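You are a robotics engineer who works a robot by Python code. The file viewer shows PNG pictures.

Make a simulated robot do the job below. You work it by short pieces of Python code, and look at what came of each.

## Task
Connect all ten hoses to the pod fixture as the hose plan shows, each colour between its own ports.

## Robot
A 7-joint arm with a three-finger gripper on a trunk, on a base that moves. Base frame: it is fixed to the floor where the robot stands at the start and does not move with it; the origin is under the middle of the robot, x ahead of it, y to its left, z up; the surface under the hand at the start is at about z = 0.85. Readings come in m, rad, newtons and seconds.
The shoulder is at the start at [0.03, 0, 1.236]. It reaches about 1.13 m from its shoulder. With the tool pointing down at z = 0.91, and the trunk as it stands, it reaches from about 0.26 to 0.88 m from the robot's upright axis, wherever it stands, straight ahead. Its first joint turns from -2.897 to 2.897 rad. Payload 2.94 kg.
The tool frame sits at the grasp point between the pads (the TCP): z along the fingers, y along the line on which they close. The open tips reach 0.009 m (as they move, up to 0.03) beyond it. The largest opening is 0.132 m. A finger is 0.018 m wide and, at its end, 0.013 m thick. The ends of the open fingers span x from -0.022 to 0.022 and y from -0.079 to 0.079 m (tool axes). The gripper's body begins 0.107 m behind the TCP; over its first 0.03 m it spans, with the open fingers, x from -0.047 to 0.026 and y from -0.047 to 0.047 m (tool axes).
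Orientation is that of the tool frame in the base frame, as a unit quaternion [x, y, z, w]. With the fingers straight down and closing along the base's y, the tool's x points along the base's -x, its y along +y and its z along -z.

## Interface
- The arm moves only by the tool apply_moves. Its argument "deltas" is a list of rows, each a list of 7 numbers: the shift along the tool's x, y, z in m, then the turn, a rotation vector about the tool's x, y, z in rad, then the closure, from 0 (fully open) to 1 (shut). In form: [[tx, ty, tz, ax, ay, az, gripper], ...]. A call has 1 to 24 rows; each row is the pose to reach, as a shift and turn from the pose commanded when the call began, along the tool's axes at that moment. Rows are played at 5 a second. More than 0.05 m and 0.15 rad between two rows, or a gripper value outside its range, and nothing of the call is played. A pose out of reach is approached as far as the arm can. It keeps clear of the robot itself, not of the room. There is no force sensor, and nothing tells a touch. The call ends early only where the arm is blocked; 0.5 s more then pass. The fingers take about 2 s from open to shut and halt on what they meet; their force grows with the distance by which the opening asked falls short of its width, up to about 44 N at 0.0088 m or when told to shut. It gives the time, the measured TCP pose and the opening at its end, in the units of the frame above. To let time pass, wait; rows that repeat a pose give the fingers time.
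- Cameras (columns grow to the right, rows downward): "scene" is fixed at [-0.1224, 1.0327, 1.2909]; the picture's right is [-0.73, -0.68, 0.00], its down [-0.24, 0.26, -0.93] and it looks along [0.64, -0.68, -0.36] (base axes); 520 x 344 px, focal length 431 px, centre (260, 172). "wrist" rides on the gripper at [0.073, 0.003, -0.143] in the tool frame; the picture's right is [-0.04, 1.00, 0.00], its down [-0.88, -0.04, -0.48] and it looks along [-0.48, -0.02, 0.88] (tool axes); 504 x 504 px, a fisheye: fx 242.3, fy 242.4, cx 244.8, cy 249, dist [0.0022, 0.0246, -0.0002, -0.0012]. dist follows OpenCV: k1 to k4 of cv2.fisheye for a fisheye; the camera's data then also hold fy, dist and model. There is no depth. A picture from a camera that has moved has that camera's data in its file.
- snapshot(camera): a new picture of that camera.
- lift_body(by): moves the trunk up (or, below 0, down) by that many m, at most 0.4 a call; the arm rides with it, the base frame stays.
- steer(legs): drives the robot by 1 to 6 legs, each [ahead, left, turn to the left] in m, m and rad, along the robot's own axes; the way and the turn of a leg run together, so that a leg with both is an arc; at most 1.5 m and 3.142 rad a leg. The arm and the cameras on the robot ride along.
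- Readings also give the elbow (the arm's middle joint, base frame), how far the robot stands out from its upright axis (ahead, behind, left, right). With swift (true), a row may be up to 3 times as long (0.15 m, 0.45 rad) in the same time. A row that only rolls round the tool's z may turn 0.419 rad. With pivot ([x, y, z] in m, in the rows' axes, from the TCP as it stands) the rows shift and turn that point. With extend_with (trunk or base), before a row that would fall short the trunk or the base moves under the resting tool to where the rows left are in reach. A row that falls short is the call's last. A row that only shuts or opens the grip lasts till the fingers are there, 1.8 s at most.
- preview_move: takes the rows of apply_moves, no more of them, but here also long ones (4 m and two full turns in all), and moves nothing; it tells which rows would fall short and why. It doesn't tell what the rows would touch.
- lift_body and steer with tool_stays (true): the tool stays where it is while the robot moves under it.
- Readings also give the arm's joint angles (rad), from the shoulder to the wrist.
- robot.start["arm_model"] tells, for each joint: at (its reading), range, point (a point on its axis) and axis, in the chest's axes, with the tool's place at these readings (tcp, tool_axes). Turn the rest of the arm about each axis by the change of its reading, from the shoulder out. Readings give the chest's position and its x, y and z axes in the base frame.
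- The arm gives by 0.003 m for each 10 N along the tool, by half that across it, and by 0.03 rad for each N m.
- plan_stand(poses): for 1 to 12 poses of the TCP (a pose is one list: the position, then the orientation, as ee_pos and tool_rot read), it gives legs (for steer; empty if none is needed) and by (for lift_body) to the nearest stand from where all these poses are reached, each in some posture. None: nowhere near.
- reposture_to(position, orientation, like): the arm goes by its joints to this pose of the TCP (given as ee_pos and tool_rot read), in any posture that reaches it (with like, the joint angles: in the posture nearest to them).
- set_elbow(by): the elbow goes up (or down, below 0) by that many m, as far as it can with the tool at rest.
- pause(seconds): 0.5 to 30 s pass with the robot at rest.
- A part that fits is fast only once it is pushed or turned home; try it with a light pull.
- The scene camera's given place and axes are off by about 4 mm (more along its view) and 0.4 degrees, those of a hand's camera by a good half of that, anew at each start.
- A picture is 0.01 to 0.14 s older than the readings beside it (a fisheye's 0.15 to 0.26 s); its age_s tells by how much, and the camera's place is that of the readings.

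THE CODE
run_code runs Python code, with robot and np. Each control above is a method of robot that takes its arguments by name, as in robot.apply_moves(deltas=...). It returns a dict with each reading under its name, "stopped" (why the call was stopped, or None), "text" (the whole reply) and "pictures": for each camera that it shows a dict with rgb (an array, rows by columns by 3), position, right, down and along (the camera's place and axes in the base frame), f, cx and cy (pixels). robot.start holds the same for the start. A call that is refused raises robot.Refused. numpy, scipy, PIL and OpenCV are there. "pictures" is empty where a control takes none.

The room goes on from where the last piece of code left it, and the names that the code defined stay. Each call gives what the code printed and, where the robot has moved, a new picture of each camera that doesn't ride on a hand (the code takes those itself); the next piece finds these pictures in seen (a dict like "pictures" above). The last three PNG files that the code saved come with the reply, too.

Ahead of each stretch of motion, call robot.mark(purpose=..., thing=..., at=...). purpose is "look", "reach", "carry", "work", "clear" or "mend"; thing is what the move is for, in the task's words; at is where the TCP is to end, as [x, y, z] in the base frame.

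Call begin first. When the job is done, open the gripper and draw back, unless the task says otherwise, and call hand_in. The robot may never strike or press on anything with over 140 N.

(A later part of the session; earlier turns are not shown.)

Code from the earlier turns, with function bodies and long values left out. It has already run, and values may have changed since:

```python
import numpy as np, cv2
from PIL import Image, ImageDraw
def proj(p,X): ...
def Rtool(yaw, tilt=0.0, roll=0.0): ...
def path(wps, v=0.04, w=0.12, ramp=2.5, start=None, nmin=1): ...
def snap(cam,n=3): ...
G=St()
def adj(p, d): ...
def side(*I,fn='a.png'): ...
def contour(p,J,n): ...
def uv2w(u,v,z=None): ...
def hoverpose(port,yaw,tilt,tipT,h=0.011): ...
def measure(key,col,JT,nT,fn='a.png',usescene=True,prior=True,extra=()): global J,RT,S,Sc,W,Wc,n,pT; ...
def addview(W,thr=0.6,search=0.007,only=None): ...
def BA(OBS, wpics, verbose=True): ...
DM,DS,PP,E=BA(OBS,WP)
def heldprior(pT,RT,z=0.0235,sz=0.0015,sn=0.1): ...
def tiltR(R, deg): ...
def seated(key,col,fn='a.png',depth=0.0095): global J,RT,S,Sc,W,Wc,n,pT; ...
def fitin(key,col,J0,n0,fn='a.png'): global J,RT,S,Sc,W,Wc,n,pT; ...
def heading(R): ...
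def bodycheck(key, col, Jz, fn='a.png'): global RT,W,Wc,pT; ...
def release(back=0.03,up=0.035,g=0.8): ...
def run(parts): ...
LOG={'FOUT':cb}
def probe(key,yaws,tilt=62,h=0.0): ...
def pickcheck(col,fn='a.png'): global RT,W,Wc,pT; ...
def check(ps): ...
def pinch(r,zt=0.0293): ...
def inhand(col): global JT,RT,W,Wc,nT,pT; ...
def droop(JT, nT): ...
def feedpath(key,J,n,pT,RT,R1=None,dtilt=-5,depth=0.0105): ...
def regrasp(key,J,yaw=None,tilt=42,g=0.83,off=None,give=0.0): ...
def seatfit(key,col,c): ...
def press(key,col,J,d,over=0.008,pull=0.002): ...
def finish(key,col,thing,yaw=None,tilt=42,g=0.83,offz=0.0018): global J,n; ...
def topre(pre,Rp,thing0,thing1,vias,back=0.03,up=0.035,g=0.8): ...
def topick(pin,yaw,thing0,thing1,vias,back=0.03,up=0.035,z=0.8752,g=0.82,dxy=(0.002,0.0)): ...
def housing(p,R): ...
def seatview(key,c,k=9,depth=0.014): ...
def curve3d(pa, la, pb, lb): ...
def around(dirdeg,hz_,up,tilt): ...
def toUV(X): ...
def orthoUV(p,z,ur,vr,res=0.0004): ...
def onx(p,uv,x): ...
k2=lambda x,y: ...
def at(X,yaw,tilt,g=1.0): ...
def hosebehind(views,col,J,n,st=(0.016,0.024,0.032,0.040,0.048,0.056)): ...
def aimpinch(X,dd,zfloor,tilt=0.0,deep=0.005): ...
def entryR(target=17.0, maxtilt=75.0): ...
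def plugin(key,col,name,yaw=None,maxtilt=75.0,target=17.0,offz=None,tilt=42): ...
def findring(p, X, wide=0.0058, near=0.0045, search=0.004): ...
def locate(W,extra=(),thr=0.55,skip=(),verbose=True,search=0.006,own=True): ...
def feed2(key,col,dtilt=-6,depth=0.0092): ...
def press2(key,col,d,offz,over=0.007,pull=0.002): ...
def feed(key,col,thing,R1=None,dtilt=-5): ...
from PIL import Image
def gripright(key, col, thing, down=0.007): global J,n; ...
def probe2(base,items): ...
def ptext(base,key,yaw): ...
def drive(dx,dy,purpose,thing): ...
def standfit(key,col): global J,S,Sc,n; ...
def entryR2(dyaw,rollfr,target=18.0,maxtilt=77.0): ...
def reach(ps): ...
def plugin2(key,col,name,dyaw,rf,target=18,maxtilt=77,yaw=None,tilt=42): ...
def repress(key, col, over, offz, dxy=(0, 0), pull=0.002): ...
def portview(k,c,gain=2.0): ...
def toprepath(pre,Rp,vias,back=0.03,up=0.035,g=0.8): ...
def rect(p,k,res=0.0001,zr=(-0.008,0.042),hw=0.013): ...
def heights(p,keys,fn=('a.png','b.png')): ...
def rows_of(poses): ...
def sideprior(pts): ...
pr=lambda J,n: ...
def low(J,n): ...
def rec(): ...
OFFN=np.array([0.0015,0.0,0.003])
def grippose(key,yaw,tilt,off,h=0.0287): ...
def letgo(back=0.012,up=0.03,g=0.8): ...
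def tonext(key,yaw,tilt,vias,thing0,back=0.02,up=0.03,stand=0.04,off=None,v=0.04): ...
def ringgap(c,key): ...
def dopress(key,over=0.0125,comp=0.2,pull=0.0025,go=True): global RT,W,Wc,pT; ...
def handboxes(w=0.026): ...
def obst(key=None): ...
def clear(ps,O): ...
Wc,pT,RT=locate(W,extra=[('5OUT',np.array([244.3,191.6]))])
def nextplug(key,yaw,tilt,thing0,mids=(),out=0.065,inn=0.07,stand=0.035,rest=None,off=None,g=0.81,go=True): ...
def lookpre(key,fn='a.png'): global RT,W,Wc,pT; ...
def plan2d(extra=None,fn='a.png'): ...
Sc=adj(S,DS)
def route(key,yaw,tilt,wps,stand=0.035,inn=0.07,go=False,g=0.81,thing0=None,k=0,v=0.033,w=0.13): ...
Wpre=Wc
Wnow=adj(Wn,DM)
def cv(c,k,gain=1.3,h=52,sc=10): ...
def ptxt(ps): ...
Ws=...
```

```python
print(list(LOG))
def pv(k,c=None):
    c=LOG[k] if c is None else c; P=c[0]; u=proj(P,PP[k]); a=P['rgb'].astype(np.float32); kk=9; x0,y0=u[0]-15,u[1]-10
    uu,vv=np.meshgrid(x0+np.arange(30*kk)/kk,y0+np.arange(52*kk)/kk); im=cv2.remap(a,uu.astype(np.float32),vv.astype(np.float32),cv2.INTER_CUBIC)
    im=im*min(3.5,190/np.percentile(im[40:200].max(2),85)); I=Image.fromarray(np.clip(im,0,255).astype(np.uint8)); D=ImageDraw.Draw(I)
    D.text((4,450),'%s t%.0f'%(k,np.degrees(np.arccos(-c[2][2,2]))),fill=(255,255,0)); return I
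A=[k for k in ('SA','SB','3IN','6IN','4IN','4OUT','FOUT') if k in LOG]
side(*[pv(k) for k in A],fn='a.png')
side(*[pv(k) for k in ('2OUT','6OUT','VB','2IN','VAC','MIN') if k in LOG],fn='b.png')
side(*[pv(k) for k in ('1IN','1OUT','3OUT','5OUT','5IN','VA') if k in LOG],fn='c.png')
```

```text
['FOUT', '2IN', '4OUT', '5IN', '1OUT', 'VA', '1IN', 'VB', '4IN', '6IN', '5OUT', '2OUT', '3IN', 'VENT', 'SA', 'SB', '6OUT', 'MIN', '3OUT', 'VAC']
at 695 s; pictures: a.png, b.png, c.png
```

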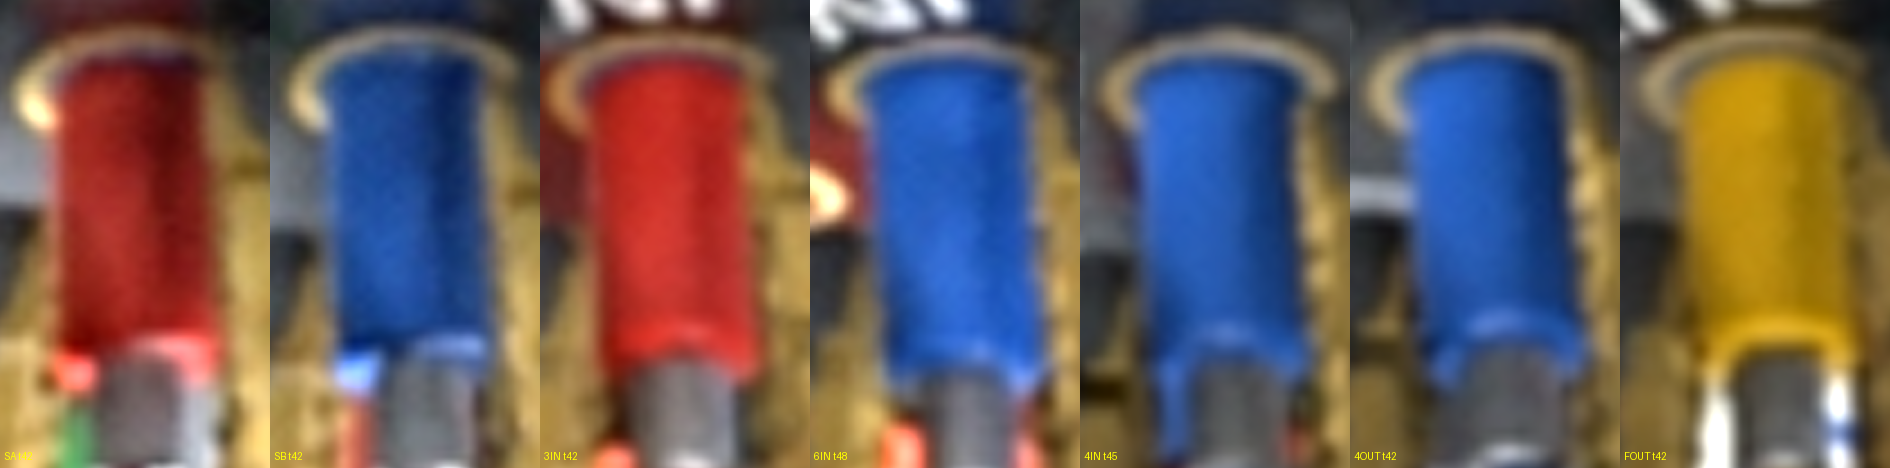

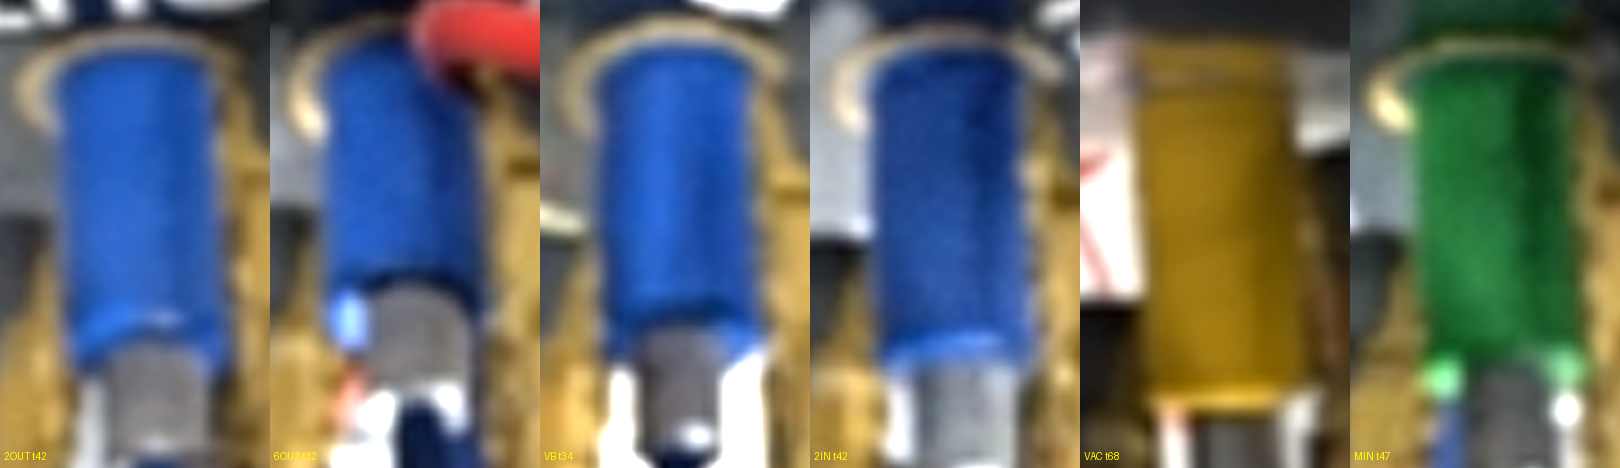

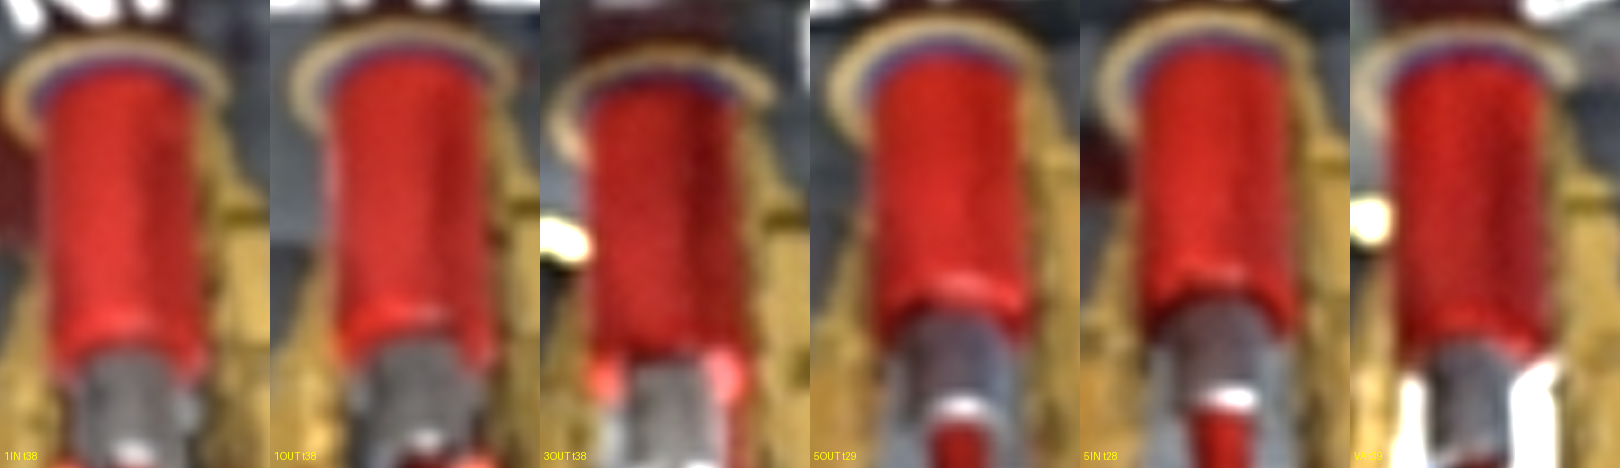

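```python
def rect2(P,k,res=0.0001,zr=(-0.006,0.040),wr=0.0135):
    c=np.array(P['position']); h=(c-PP[k])*[1,1,0]; d=np.linalg.norm(h); h/=d; s=np.cross([0,0,1.0],h)
    zs=np.arange(zr[1],zr[0],-res); xs=np.arange(-wr,wr,res); X,Z=np.meshgrid(xs,zs)
    Q=PP[k]+X[...,None]*s+Z[...,None]*np.array([0,0,1.0])
    uv=np.array([proj(P,q_) for q_ in Q[::10,::10].reshape(-1,3)]).reshape(Q[::10,::10].shape[:2]+(2,))
    from scipy.interpolate import RectBivariateSpline as RB
    u=RB(np.arange(uv.shape[0])*10,np.arange(uv.shape[1])*10,uv[...,0],kx=3,ky=3,bbox=[0,len(zs),0,len(xs)])(np.arange(len(zs)),np.arange(len(xs)))
    v=RB(np.arange(uv.shape[0])*10,np.arange(uv.shape[1])*10,uv[...,1],kx=3,ky=3,bbox=[0,len(zs),0,len(xs)])(np.arange(len(zs)),np.arange(len(xs)))
    im=cv2.remap(P['rgb'].astype(np.float32),u.astype(np.float32),v.astype(np.float32),cv2.INTER_CUBIC)
    el=np.degrees(np.arctan2(c[2]-PP[k][2],d)); mmpx=res*1000/np.hypot(u[1,135]-u[0,135],v[1,135]-v[0,135])
    return im,zs,el,mmpx
def rv(P,k,lab='',gain=None):
    im,zs,el,mp=rect2(P,k); gain=gain or min(3,200/np.percentile(im[160:380,90:180].max(2),80)); I=Image.fromarray(np.clip(im*gain,0,255).astype(np.uint8)); D=ImageDraw.Draw(I)
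    for z in list(range(-3,4))+list(range(23,39)):
        y=(zs[0]-z/1000)/0.0001; L=30 if z in (0,26,35) else 10; D.line([(0,y),(L,y)],fill=(0,255,0)); D.line([(I.width-L,y),(I.width,y)],fill=(0,255,0))
    D.text((35,200),'%s %s'%(k,lab),fill=(255,255,255)); D.text((35,215),'el%.0f %.2fmm/px'%(el,mp),fill=(255,255,255)); return I
side(rv(Wpre,'VAC','before'),rv(Ws,'VAC','after'),rv(Wnow,'VAC','held'),rv(Wpre,'FOUT'),rv(Wnow,'FOUT'),rv(Ws,'FOUT'),fn='a.png')
side(rv(Ws,'4IN'),rv(Ws,'4OUT'),rv(Wnow,'4OUT'),rv(Wnow,'5IN'),rv(Wnow,'VB'),rv(Wnow,'VENT'),fn='b.png')
side(rv(Wnow,'VA'),rv(Wnow,'SA'),rv(Wpre,'VB'),rv(Ws,'SA'),rv(Ws,'SB'),rv(Ws,'VB'),fn='c.png')
```

```text
at 695 s; pictures: a.png, b.png, c.png
```

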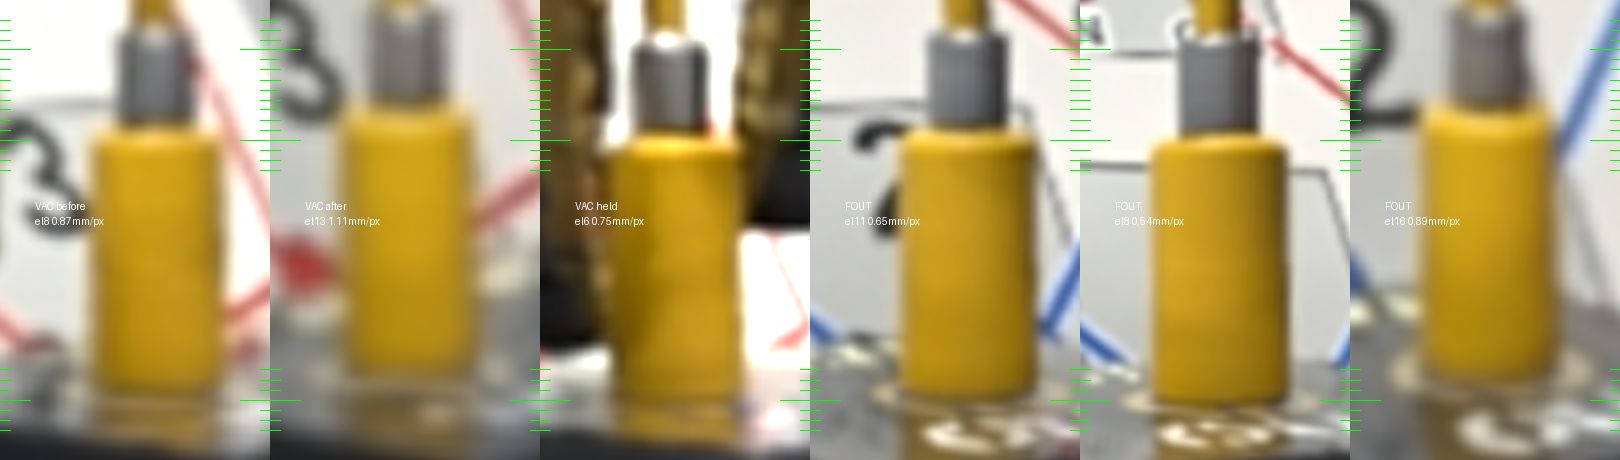

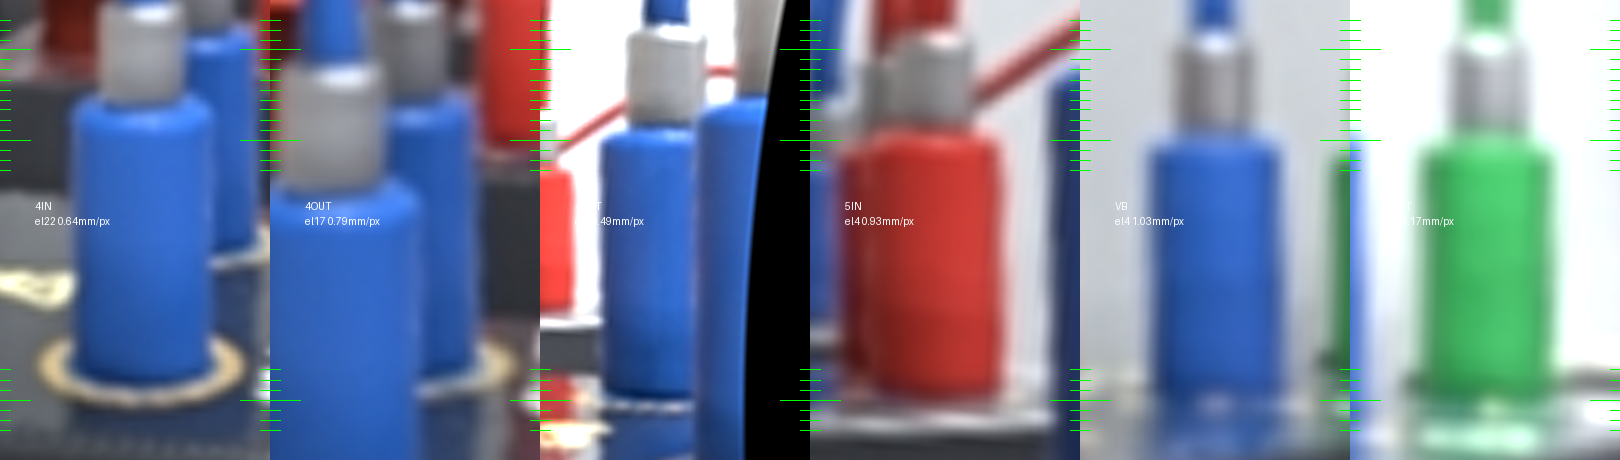

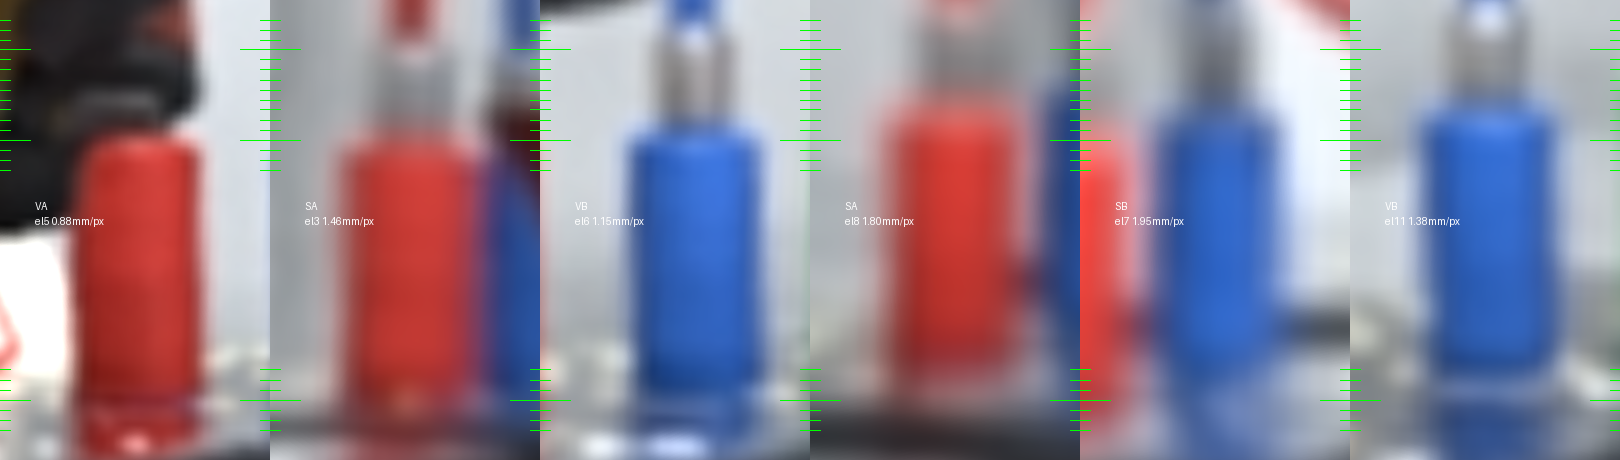

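```python
Sold=Sc; W1pre=Wc
if nextplug('2IN',185,38,'red plug in 1OUT',mids=[(np.array([0.19,0.50,0.99]),Rtool(188,38))],out=0.06,inn=0.06,go=True) is not False:
    lookpre('2IN')
    S=snap('scene',8); Sc=adj(S,DS)
    side(*[rv(P_,k,l,gain=1.1) for k in ('VAC','1OUT','1IN') for P_,l in ((Sold,'before'),(Sc,'after'))],fn='b.png')
```

```text
8 6 7 7 7 7 8 9 13 15 18 20 23 27 33 39 37 32 29 26 26 24 22 15 13 12 11 10 9 6 5 6
t=696.5 p=[0.2082 0.5533 0.9647] err(mm)=[ 0.2 -1.6  0.6] rot(deg)=[-0.04  0.14  0.31] w=0.0251 q=[-1.31  0.35  0.75  1.52 -1.28  0.62  2.25]
t=698.2 p=[0.2201 0.4383 0.9664] err(mm)=[-1.7 -1.4  2.3] rot(deg)=[-0.34  0.03 -0.15] w=0.0251 q=[-1.23  0.12  0.92  1.68 -1.41  0.6   2.42]
locate ['2IN'] shift [-0.5  1.8 -0.4] rms 0.09
ring 0.89 true-cmd [-2.3 -1.   2.7]
at 698 s; pictures: scene, a.png, b.png
```

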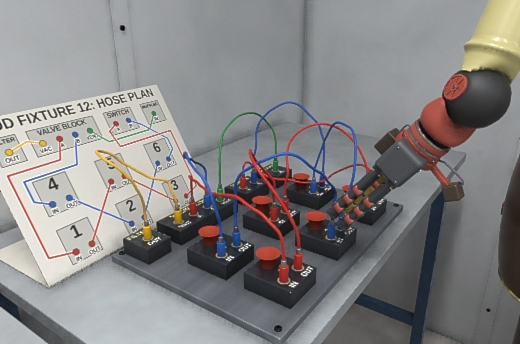

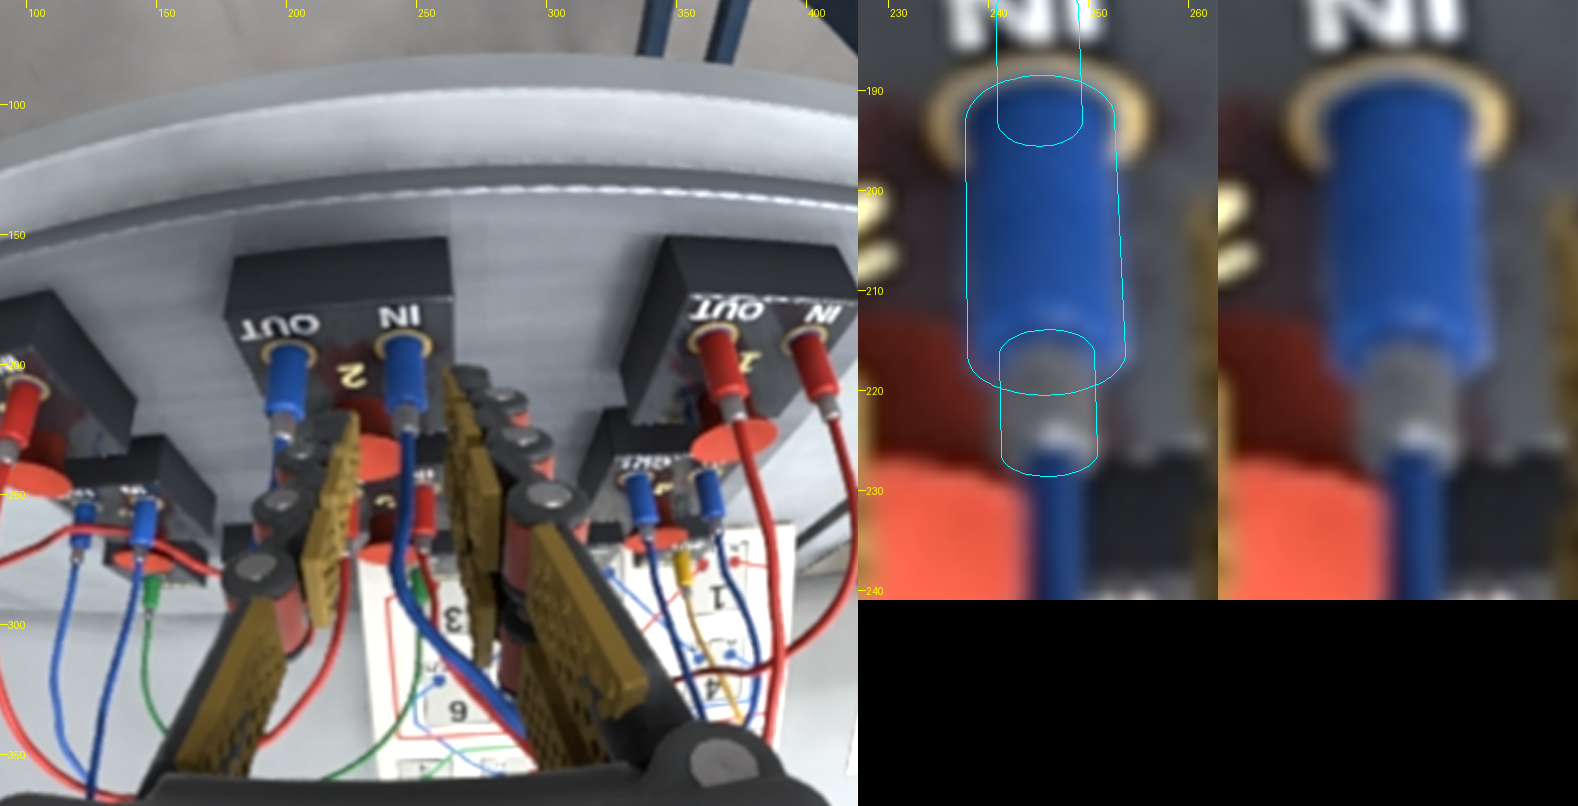

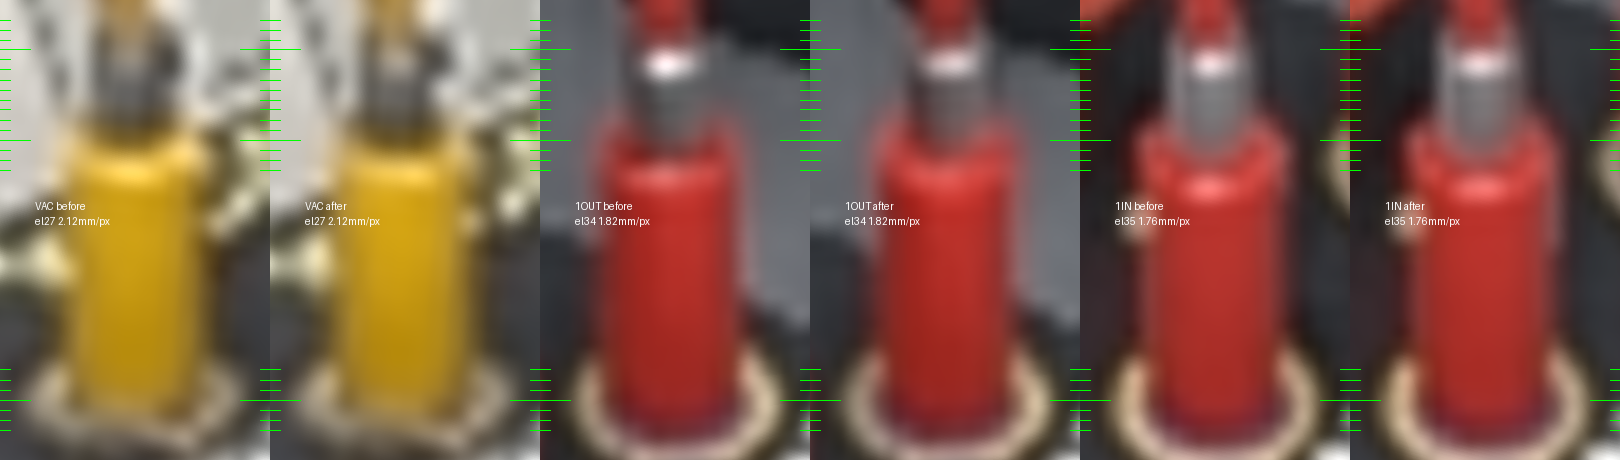

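```python
dopress('2IN',over=0.013,comp=0.17)
```

```text
t=700.0 p=[0.2454 0.4416 0.9388] err(mm)=[-1.7 -1.   2.2] rot(deg)=[-0.23  0.03 -0.11] w=0.0143 q=[-1.18  0.17  0.97  1.6  -1.49  0.58  2.46]
t=701.3 p=[0.2455 0.442  0.9384] err(mm)=[-3.5 -0.7 14.8] rot(deg)=[-0.32 -0.33 -0.15] w=0.0137 q=[-1.18  0.19  0.96  1.58 -1.48  0.59  2.45]
t=701.9 p=[0.2463 0.4413 0.9398] err(mm)=[-0.8 -1.3  1.5] rot(deg)=[-0.39  0.39 -0.04] w=0.0137 q=[-1.18  0.17  0.97  1.6  -1.48  0.58  2.44]
travel 0.8 (cam 1.3)
at 702 s; pictures: scene, a.png
```

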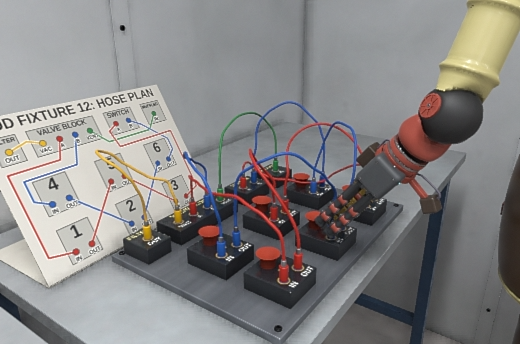

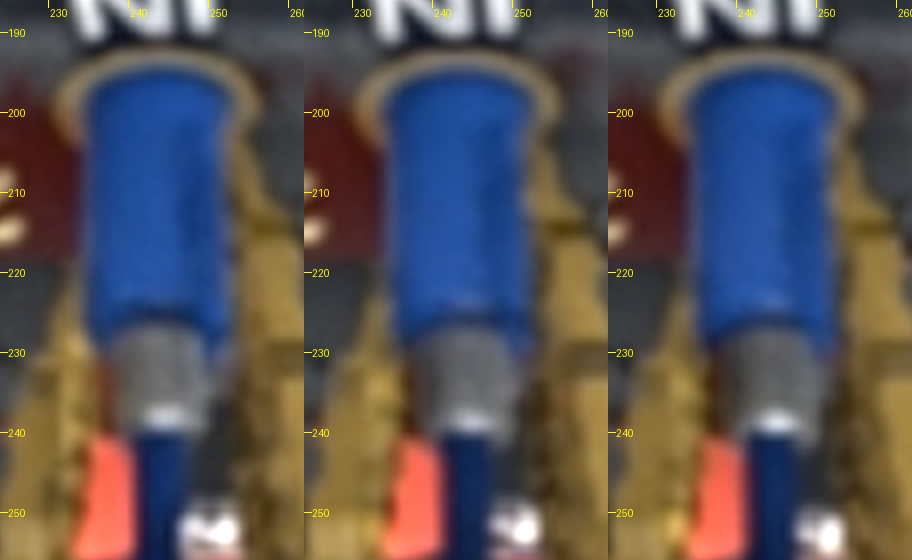

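```python
c0=G.cp+[0,0,-0.0018]; R0=G.cR; g=0.81
a=[(c0,R0,g)]*3
W_=[(c0-0.075*R0[:,2],R0,g)]
p1=path(W_,start=a[-1],v=0.03,w=0.13,ramp=1.6); dense=path(W_,start=a[-1],v=0.008,w=0.04,ramp=1)
O=obst('2IN'); cs=[clear([(q_+OFFN,Q)],O) for q_,Q,_ in dense]; print(len(p1),' '.join('%d%s'%(c[0]*1000,c[1] if c[0]<0.004 else '') for c in cs))
if check(a+p1):
    run([(('clear','blue plug in 2IN'),a+p1)])
    Wf=adj(snap('wrist',8),DM); S=snap('scene',10); Sc=adj(S,DS)
    Image.fromarray(Wf['rgb'].astype(np.uint8)).resize((1008,1008),Image.BICUBIC).save('c.png')
    side(*[rv(Sc,k,gain=1.25) for k in ('SA','SB','MIN','VENT','VB','VA')],fn='a.png')
    side(*[rv(Sc,k,gain=1.25) for k in ('6IN','6OUT','3IN','3OUT','2IN','2OUT')],fn='b.png')
```

```text
5 6 6 8 8 8 9 11 14 15 16 18
t=704.0 p=[0.1998 0.4375 0.9992] err(mm)=[-1.3 -1.1  3.6] rot(deg)=[-0.25  0.39 -0.11] w=0.0248 q=[-1.27  0.05  0.89  1.74 -1.31  0.62  2.35]
at 704 s; pictures: scene, c.png, a.png, b.png
```

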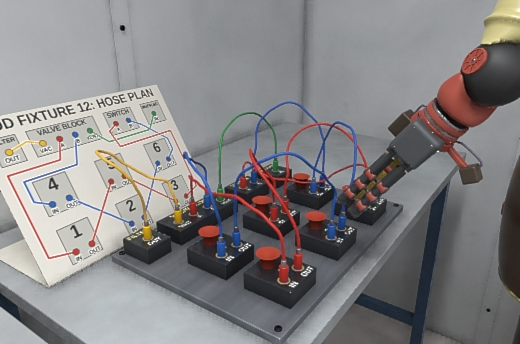

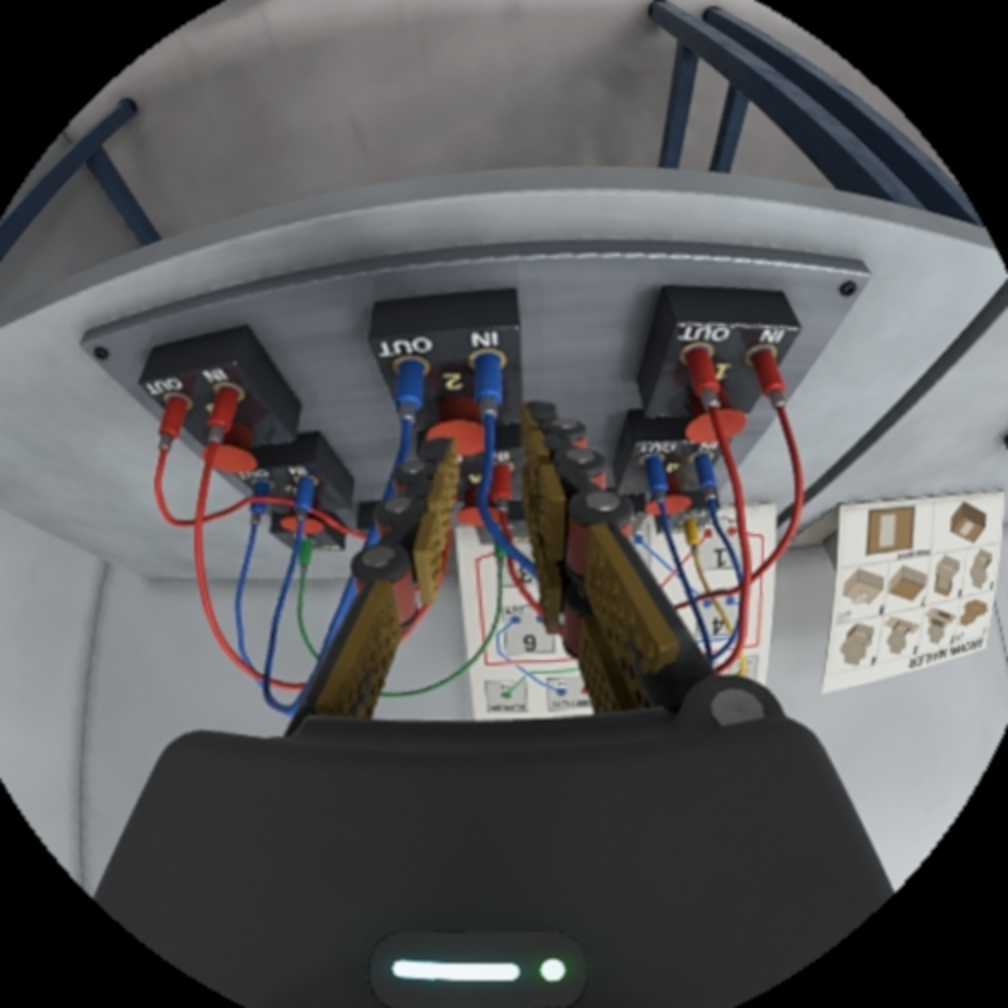

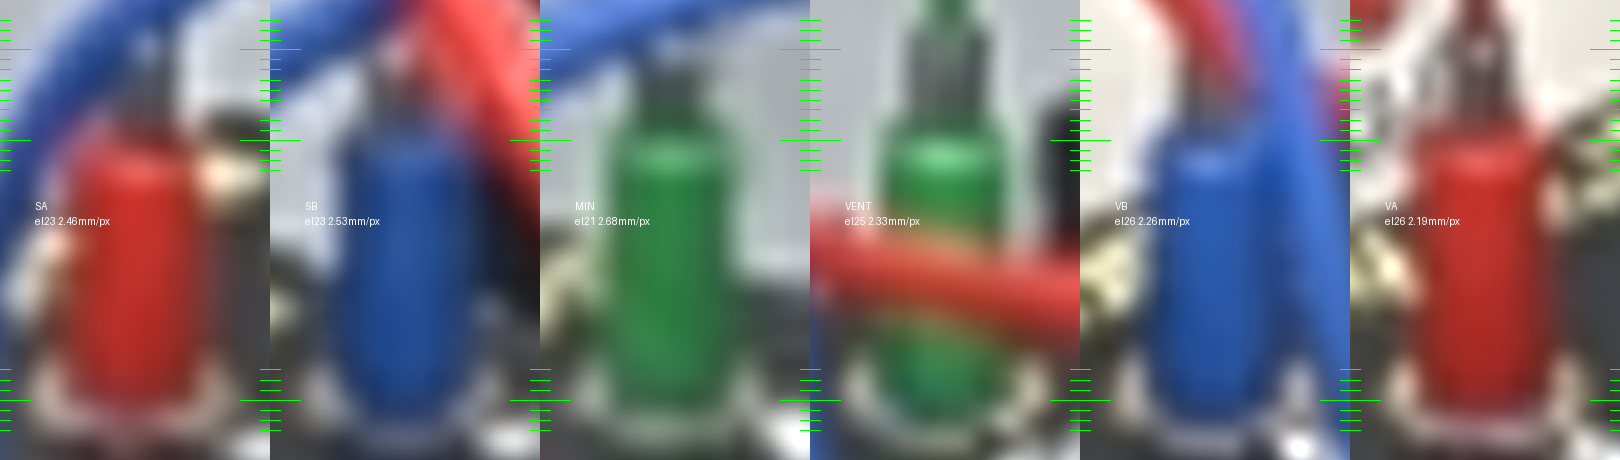

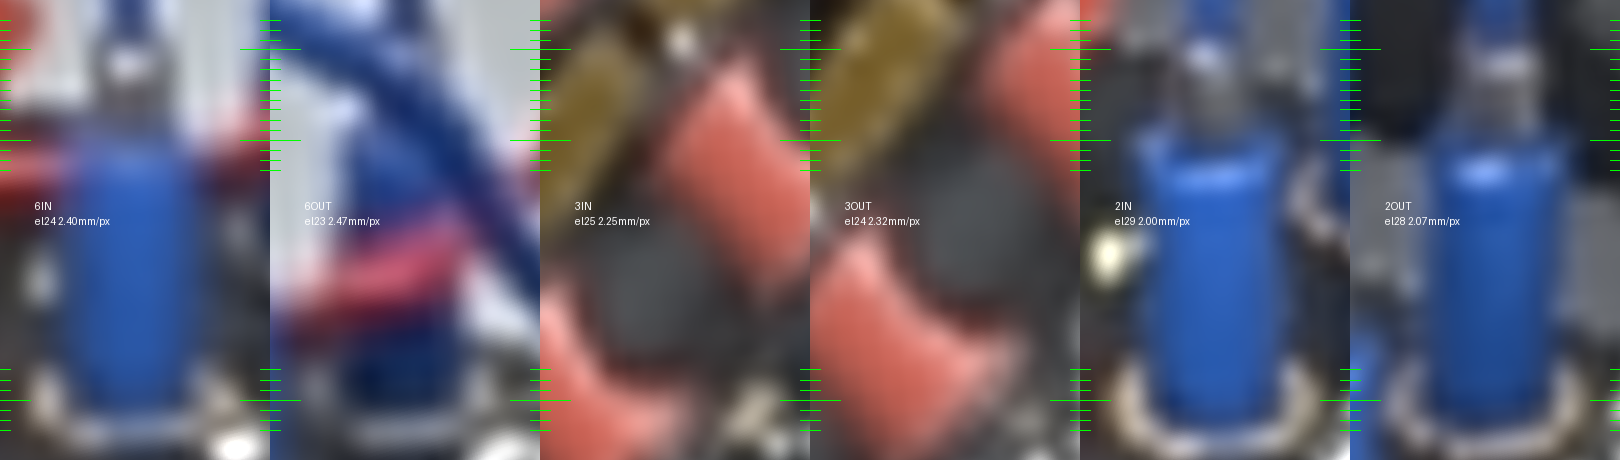

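```python
side(*[rv(Sold,k,gain=1.25) for k in ('3IN','3OUT','5IN','5OUT','4IN','4OUT')],fn='a.png')
side(*[rv(Wf,k) for k in ('3IN','3OUT','2IN','2OUT','1IN','1OUT')],fn='b.png')
side(*[rv(Wf,k) for k in ('6IN','6OUT','4IN','4OUT','5IN','MIN')],fn='c.png')
```

```text
at 704 s; pictures: a.png, b.png, c.png
```

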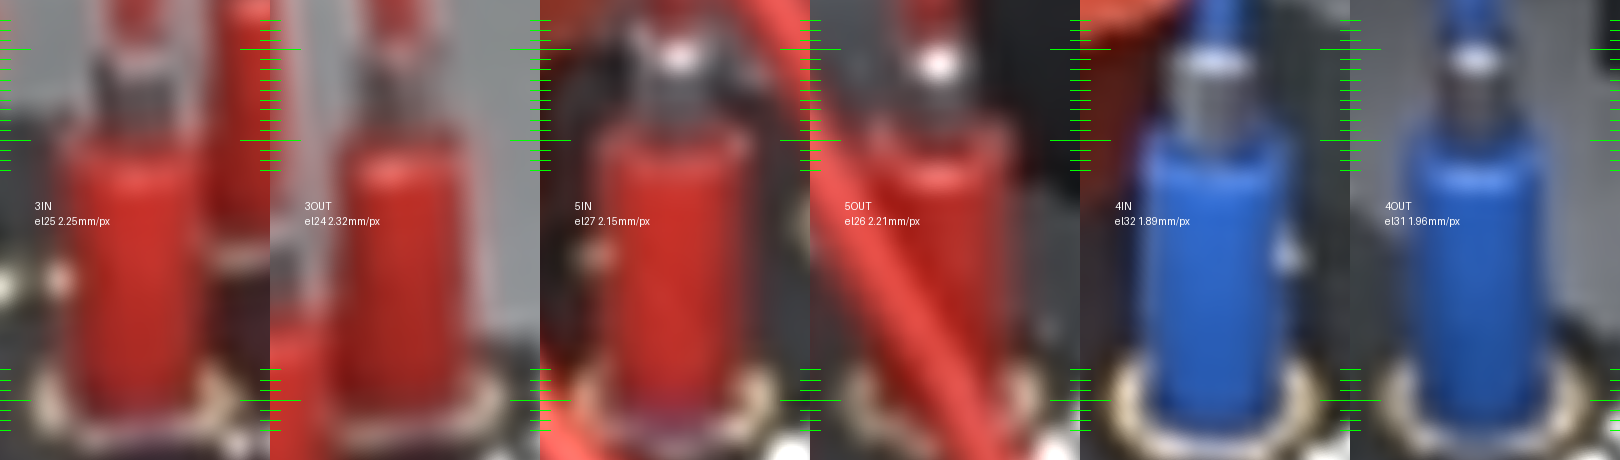

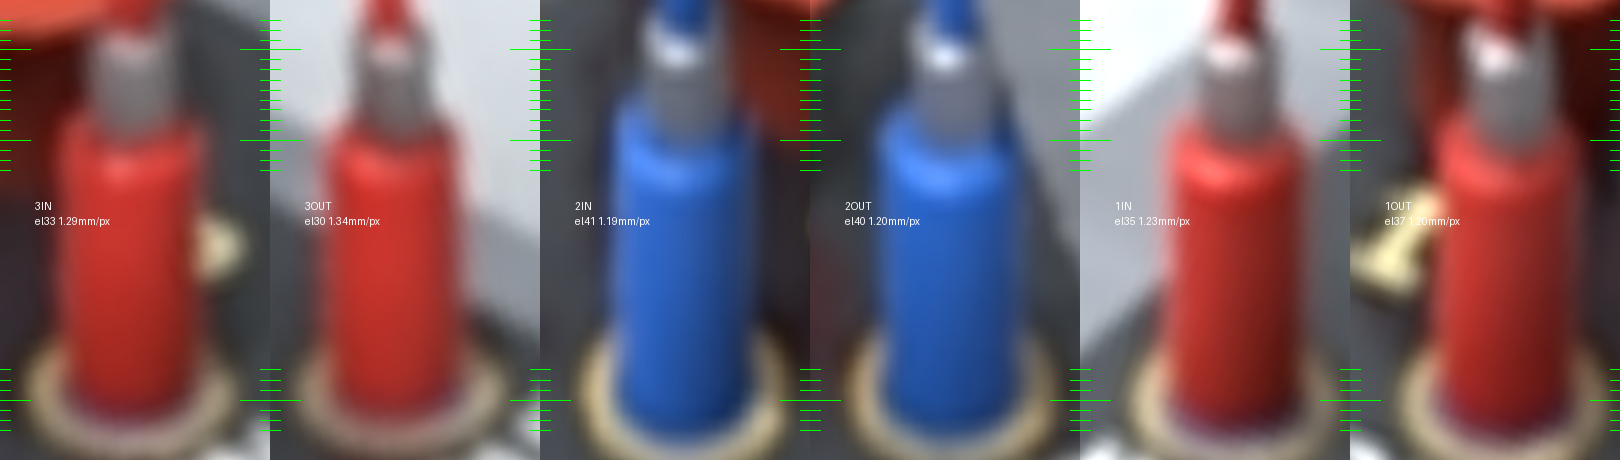

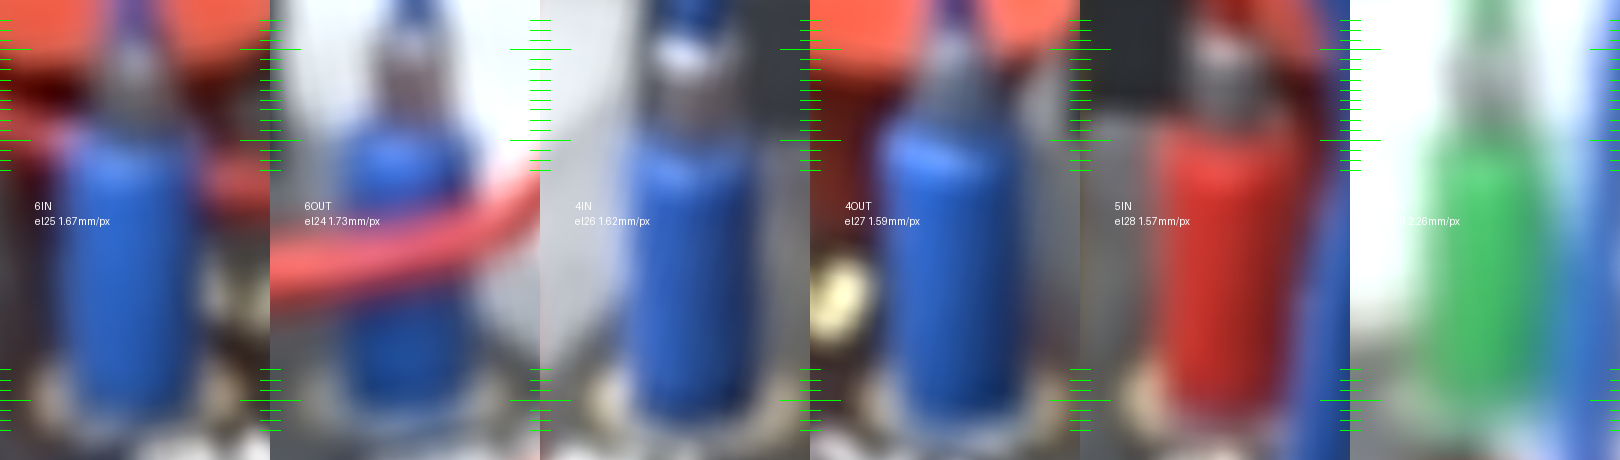

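```python
pe=np.array([0.165,0.44,1.13]); Re=Rtool(185,32)
p1=path([(G.cp-0.035*G.cR[:,2]+[0,0,0.01],G.cR,0.6),(pe,Re,0.0)],v=0.022,w=0.1,ramp=1.8)
print(len(p1),[round(float(x[2]),2) for x in p1])
if check(p1):
    run([(('clear','hoses on the pod fixture'),p1+[p1[-1]])])
    Wt=snap('wrist',6); S=snap('scene',8); Sc=adj(S,DS)
    Image.fromarray(Wt['rgb'].astype(np.uint8)).rotate(180).resize((1260,1260),Image.BICUBIC).save('a.png')
    Image.fromarray(S['rgb'].astype(np.uint8)).crop((0,75,420,344)).resize((1680,1076),Image.BICUBIC).save('b.png')
    print(G.w)
```

```text
9 [0.78, 0.71, 0.61, 0.49, 0.36, 0.24, 0.12, 0.03, 0.0]
t=706.5 p=[0.1651 0.4398 1.1363] err(mm)=[-0.5 -1.3  4.8] rot(deg)=[-0.22 -0.09 -0.06] w=0.1321 q=[-1.3  -0.05  0.55  1.9  -0.85  0.72  1.87]
0.1321
at 706 s; pictures: scene, a.png, b.png
```

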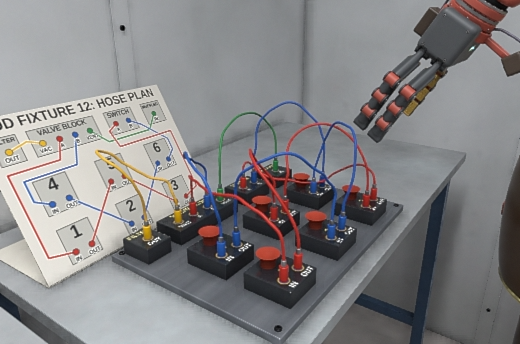

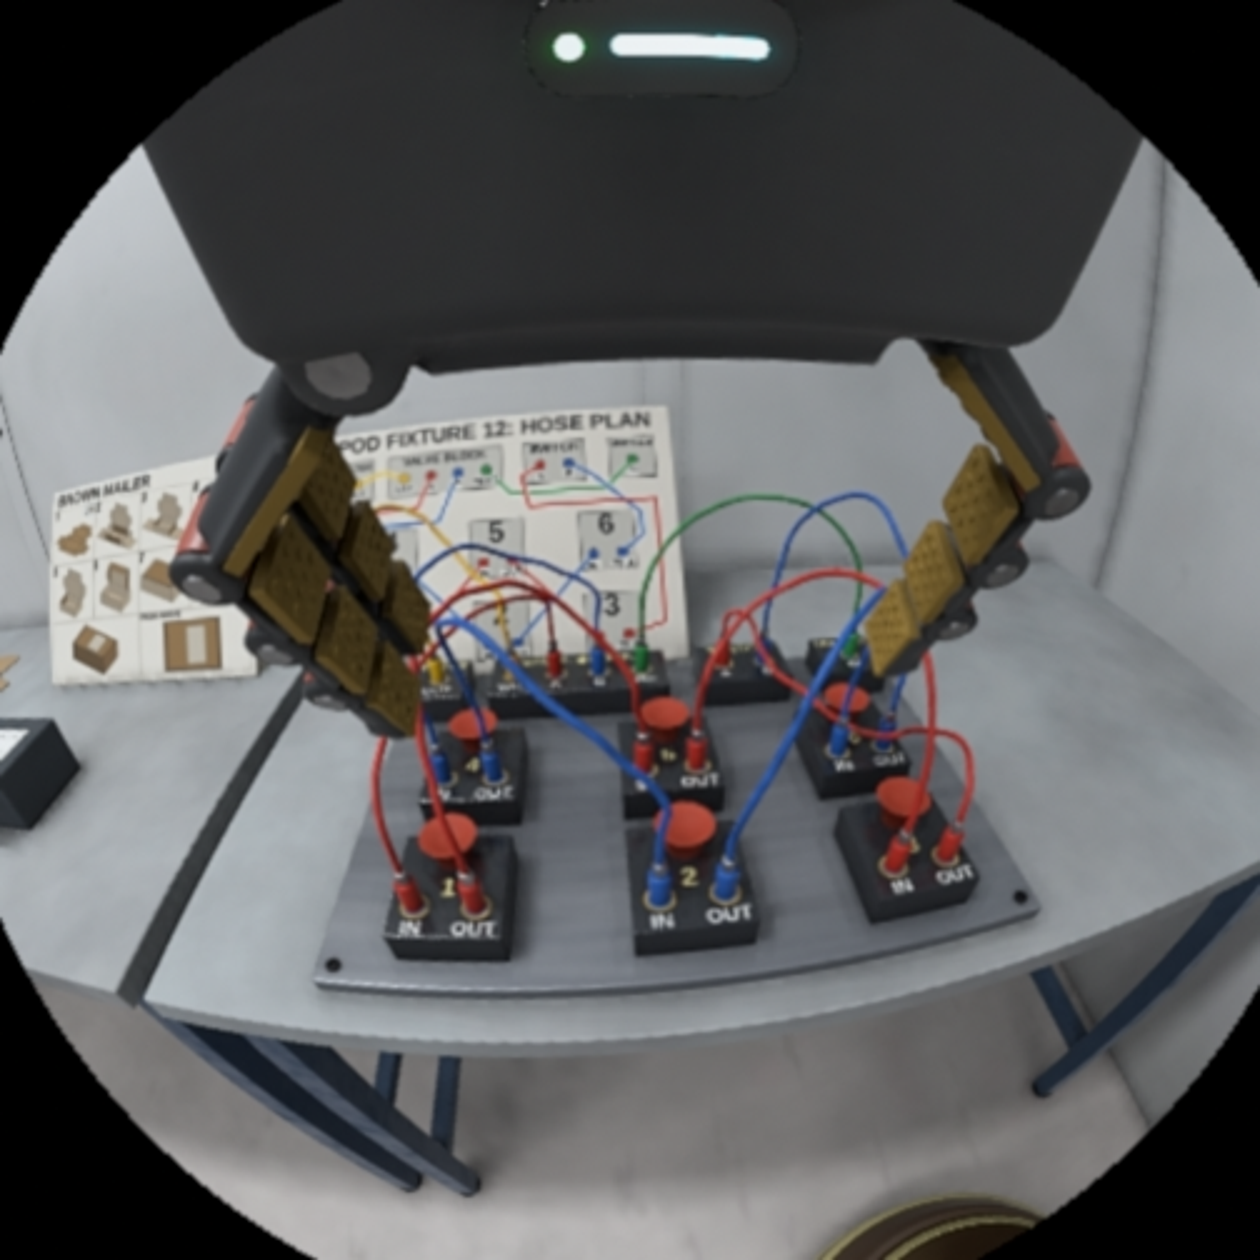

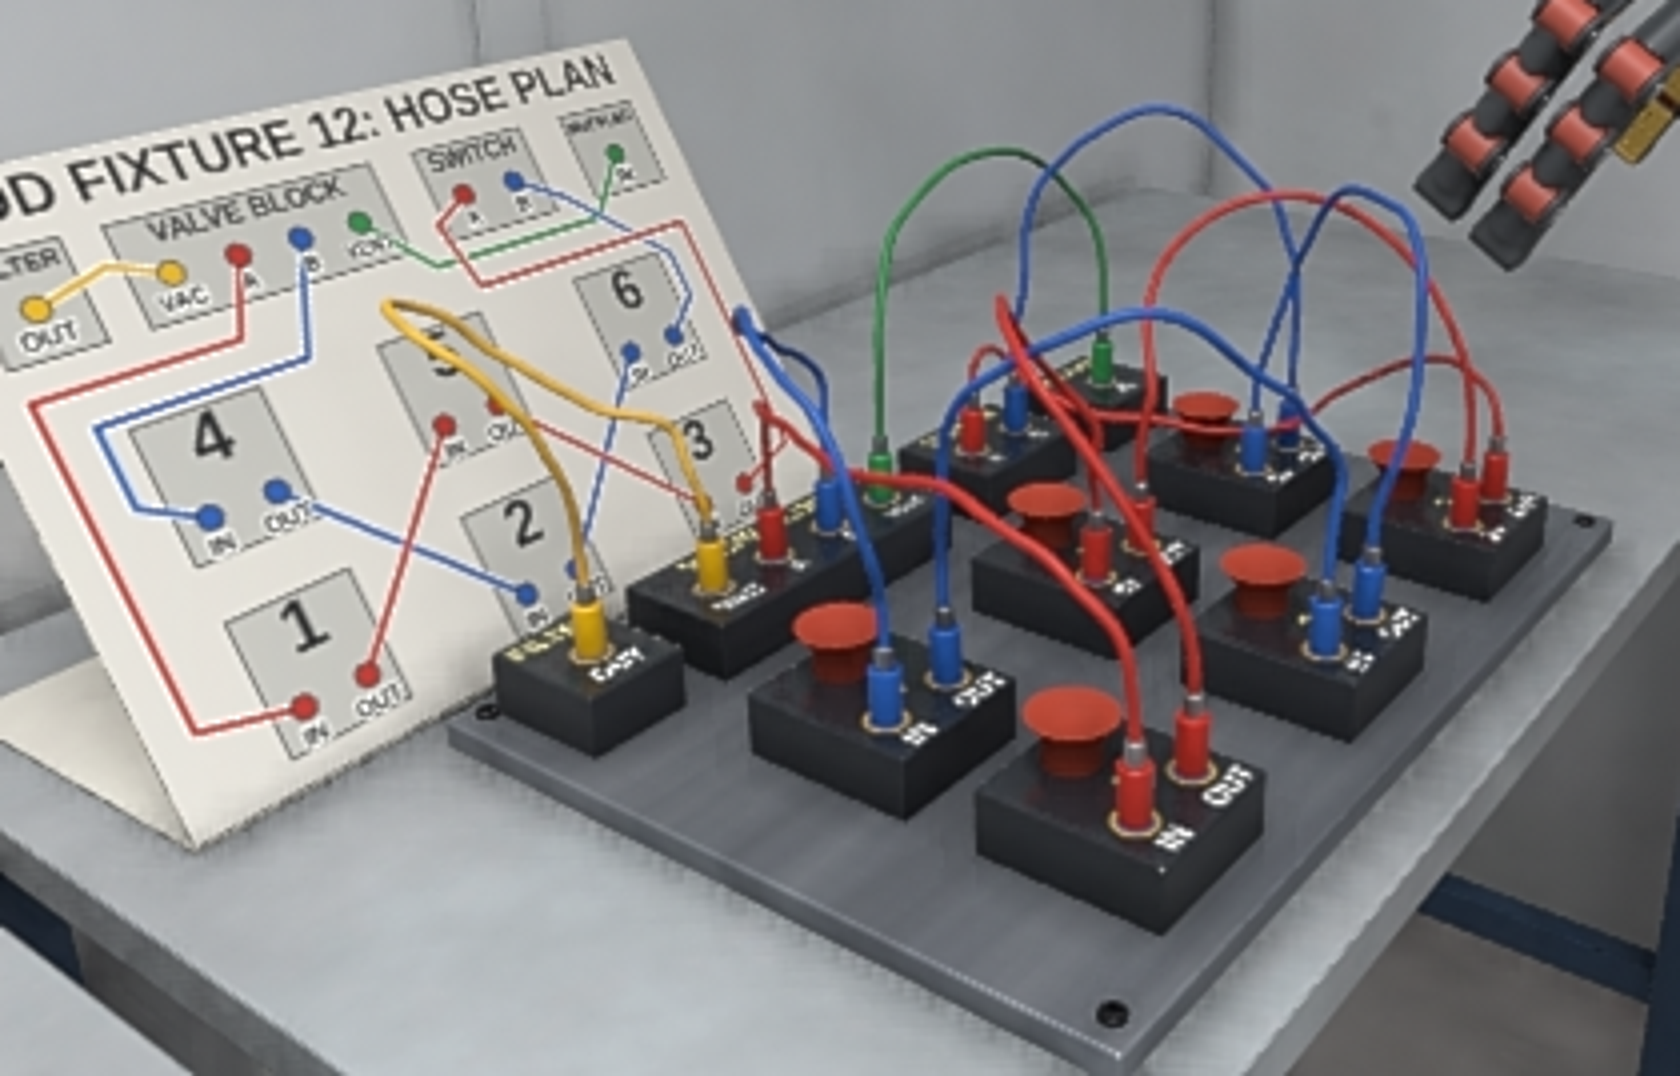

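```python
A0=robot.start['pictures']['scene']['rgb'].astype(np.float32); A1=S['rgb'].astype(np.float32)
A0=A0*(np.median(A1[:60,:200])/np.median(A0[:60,:200]))
d=np.clip(np.abs(cv2.GaussianBlur(A0,(0,0),0.7)-cv2.GaussianBlur(A1,(0,0),0.7))*3,0,255)
Image.fromarray(np.hstack([np.clip(A0,0,255),d]).astype(np.uint8)).resize((1820,602),Image.BICUBIC).save('a.png')
side(*[rv(Sc,k,gain=1.25) for k in ('3IN','3OUT','2IN','2OUT','1IN','1OUT')],fn='b.png')
```

```text
at 706 s; pictures: a.png, b.png
```

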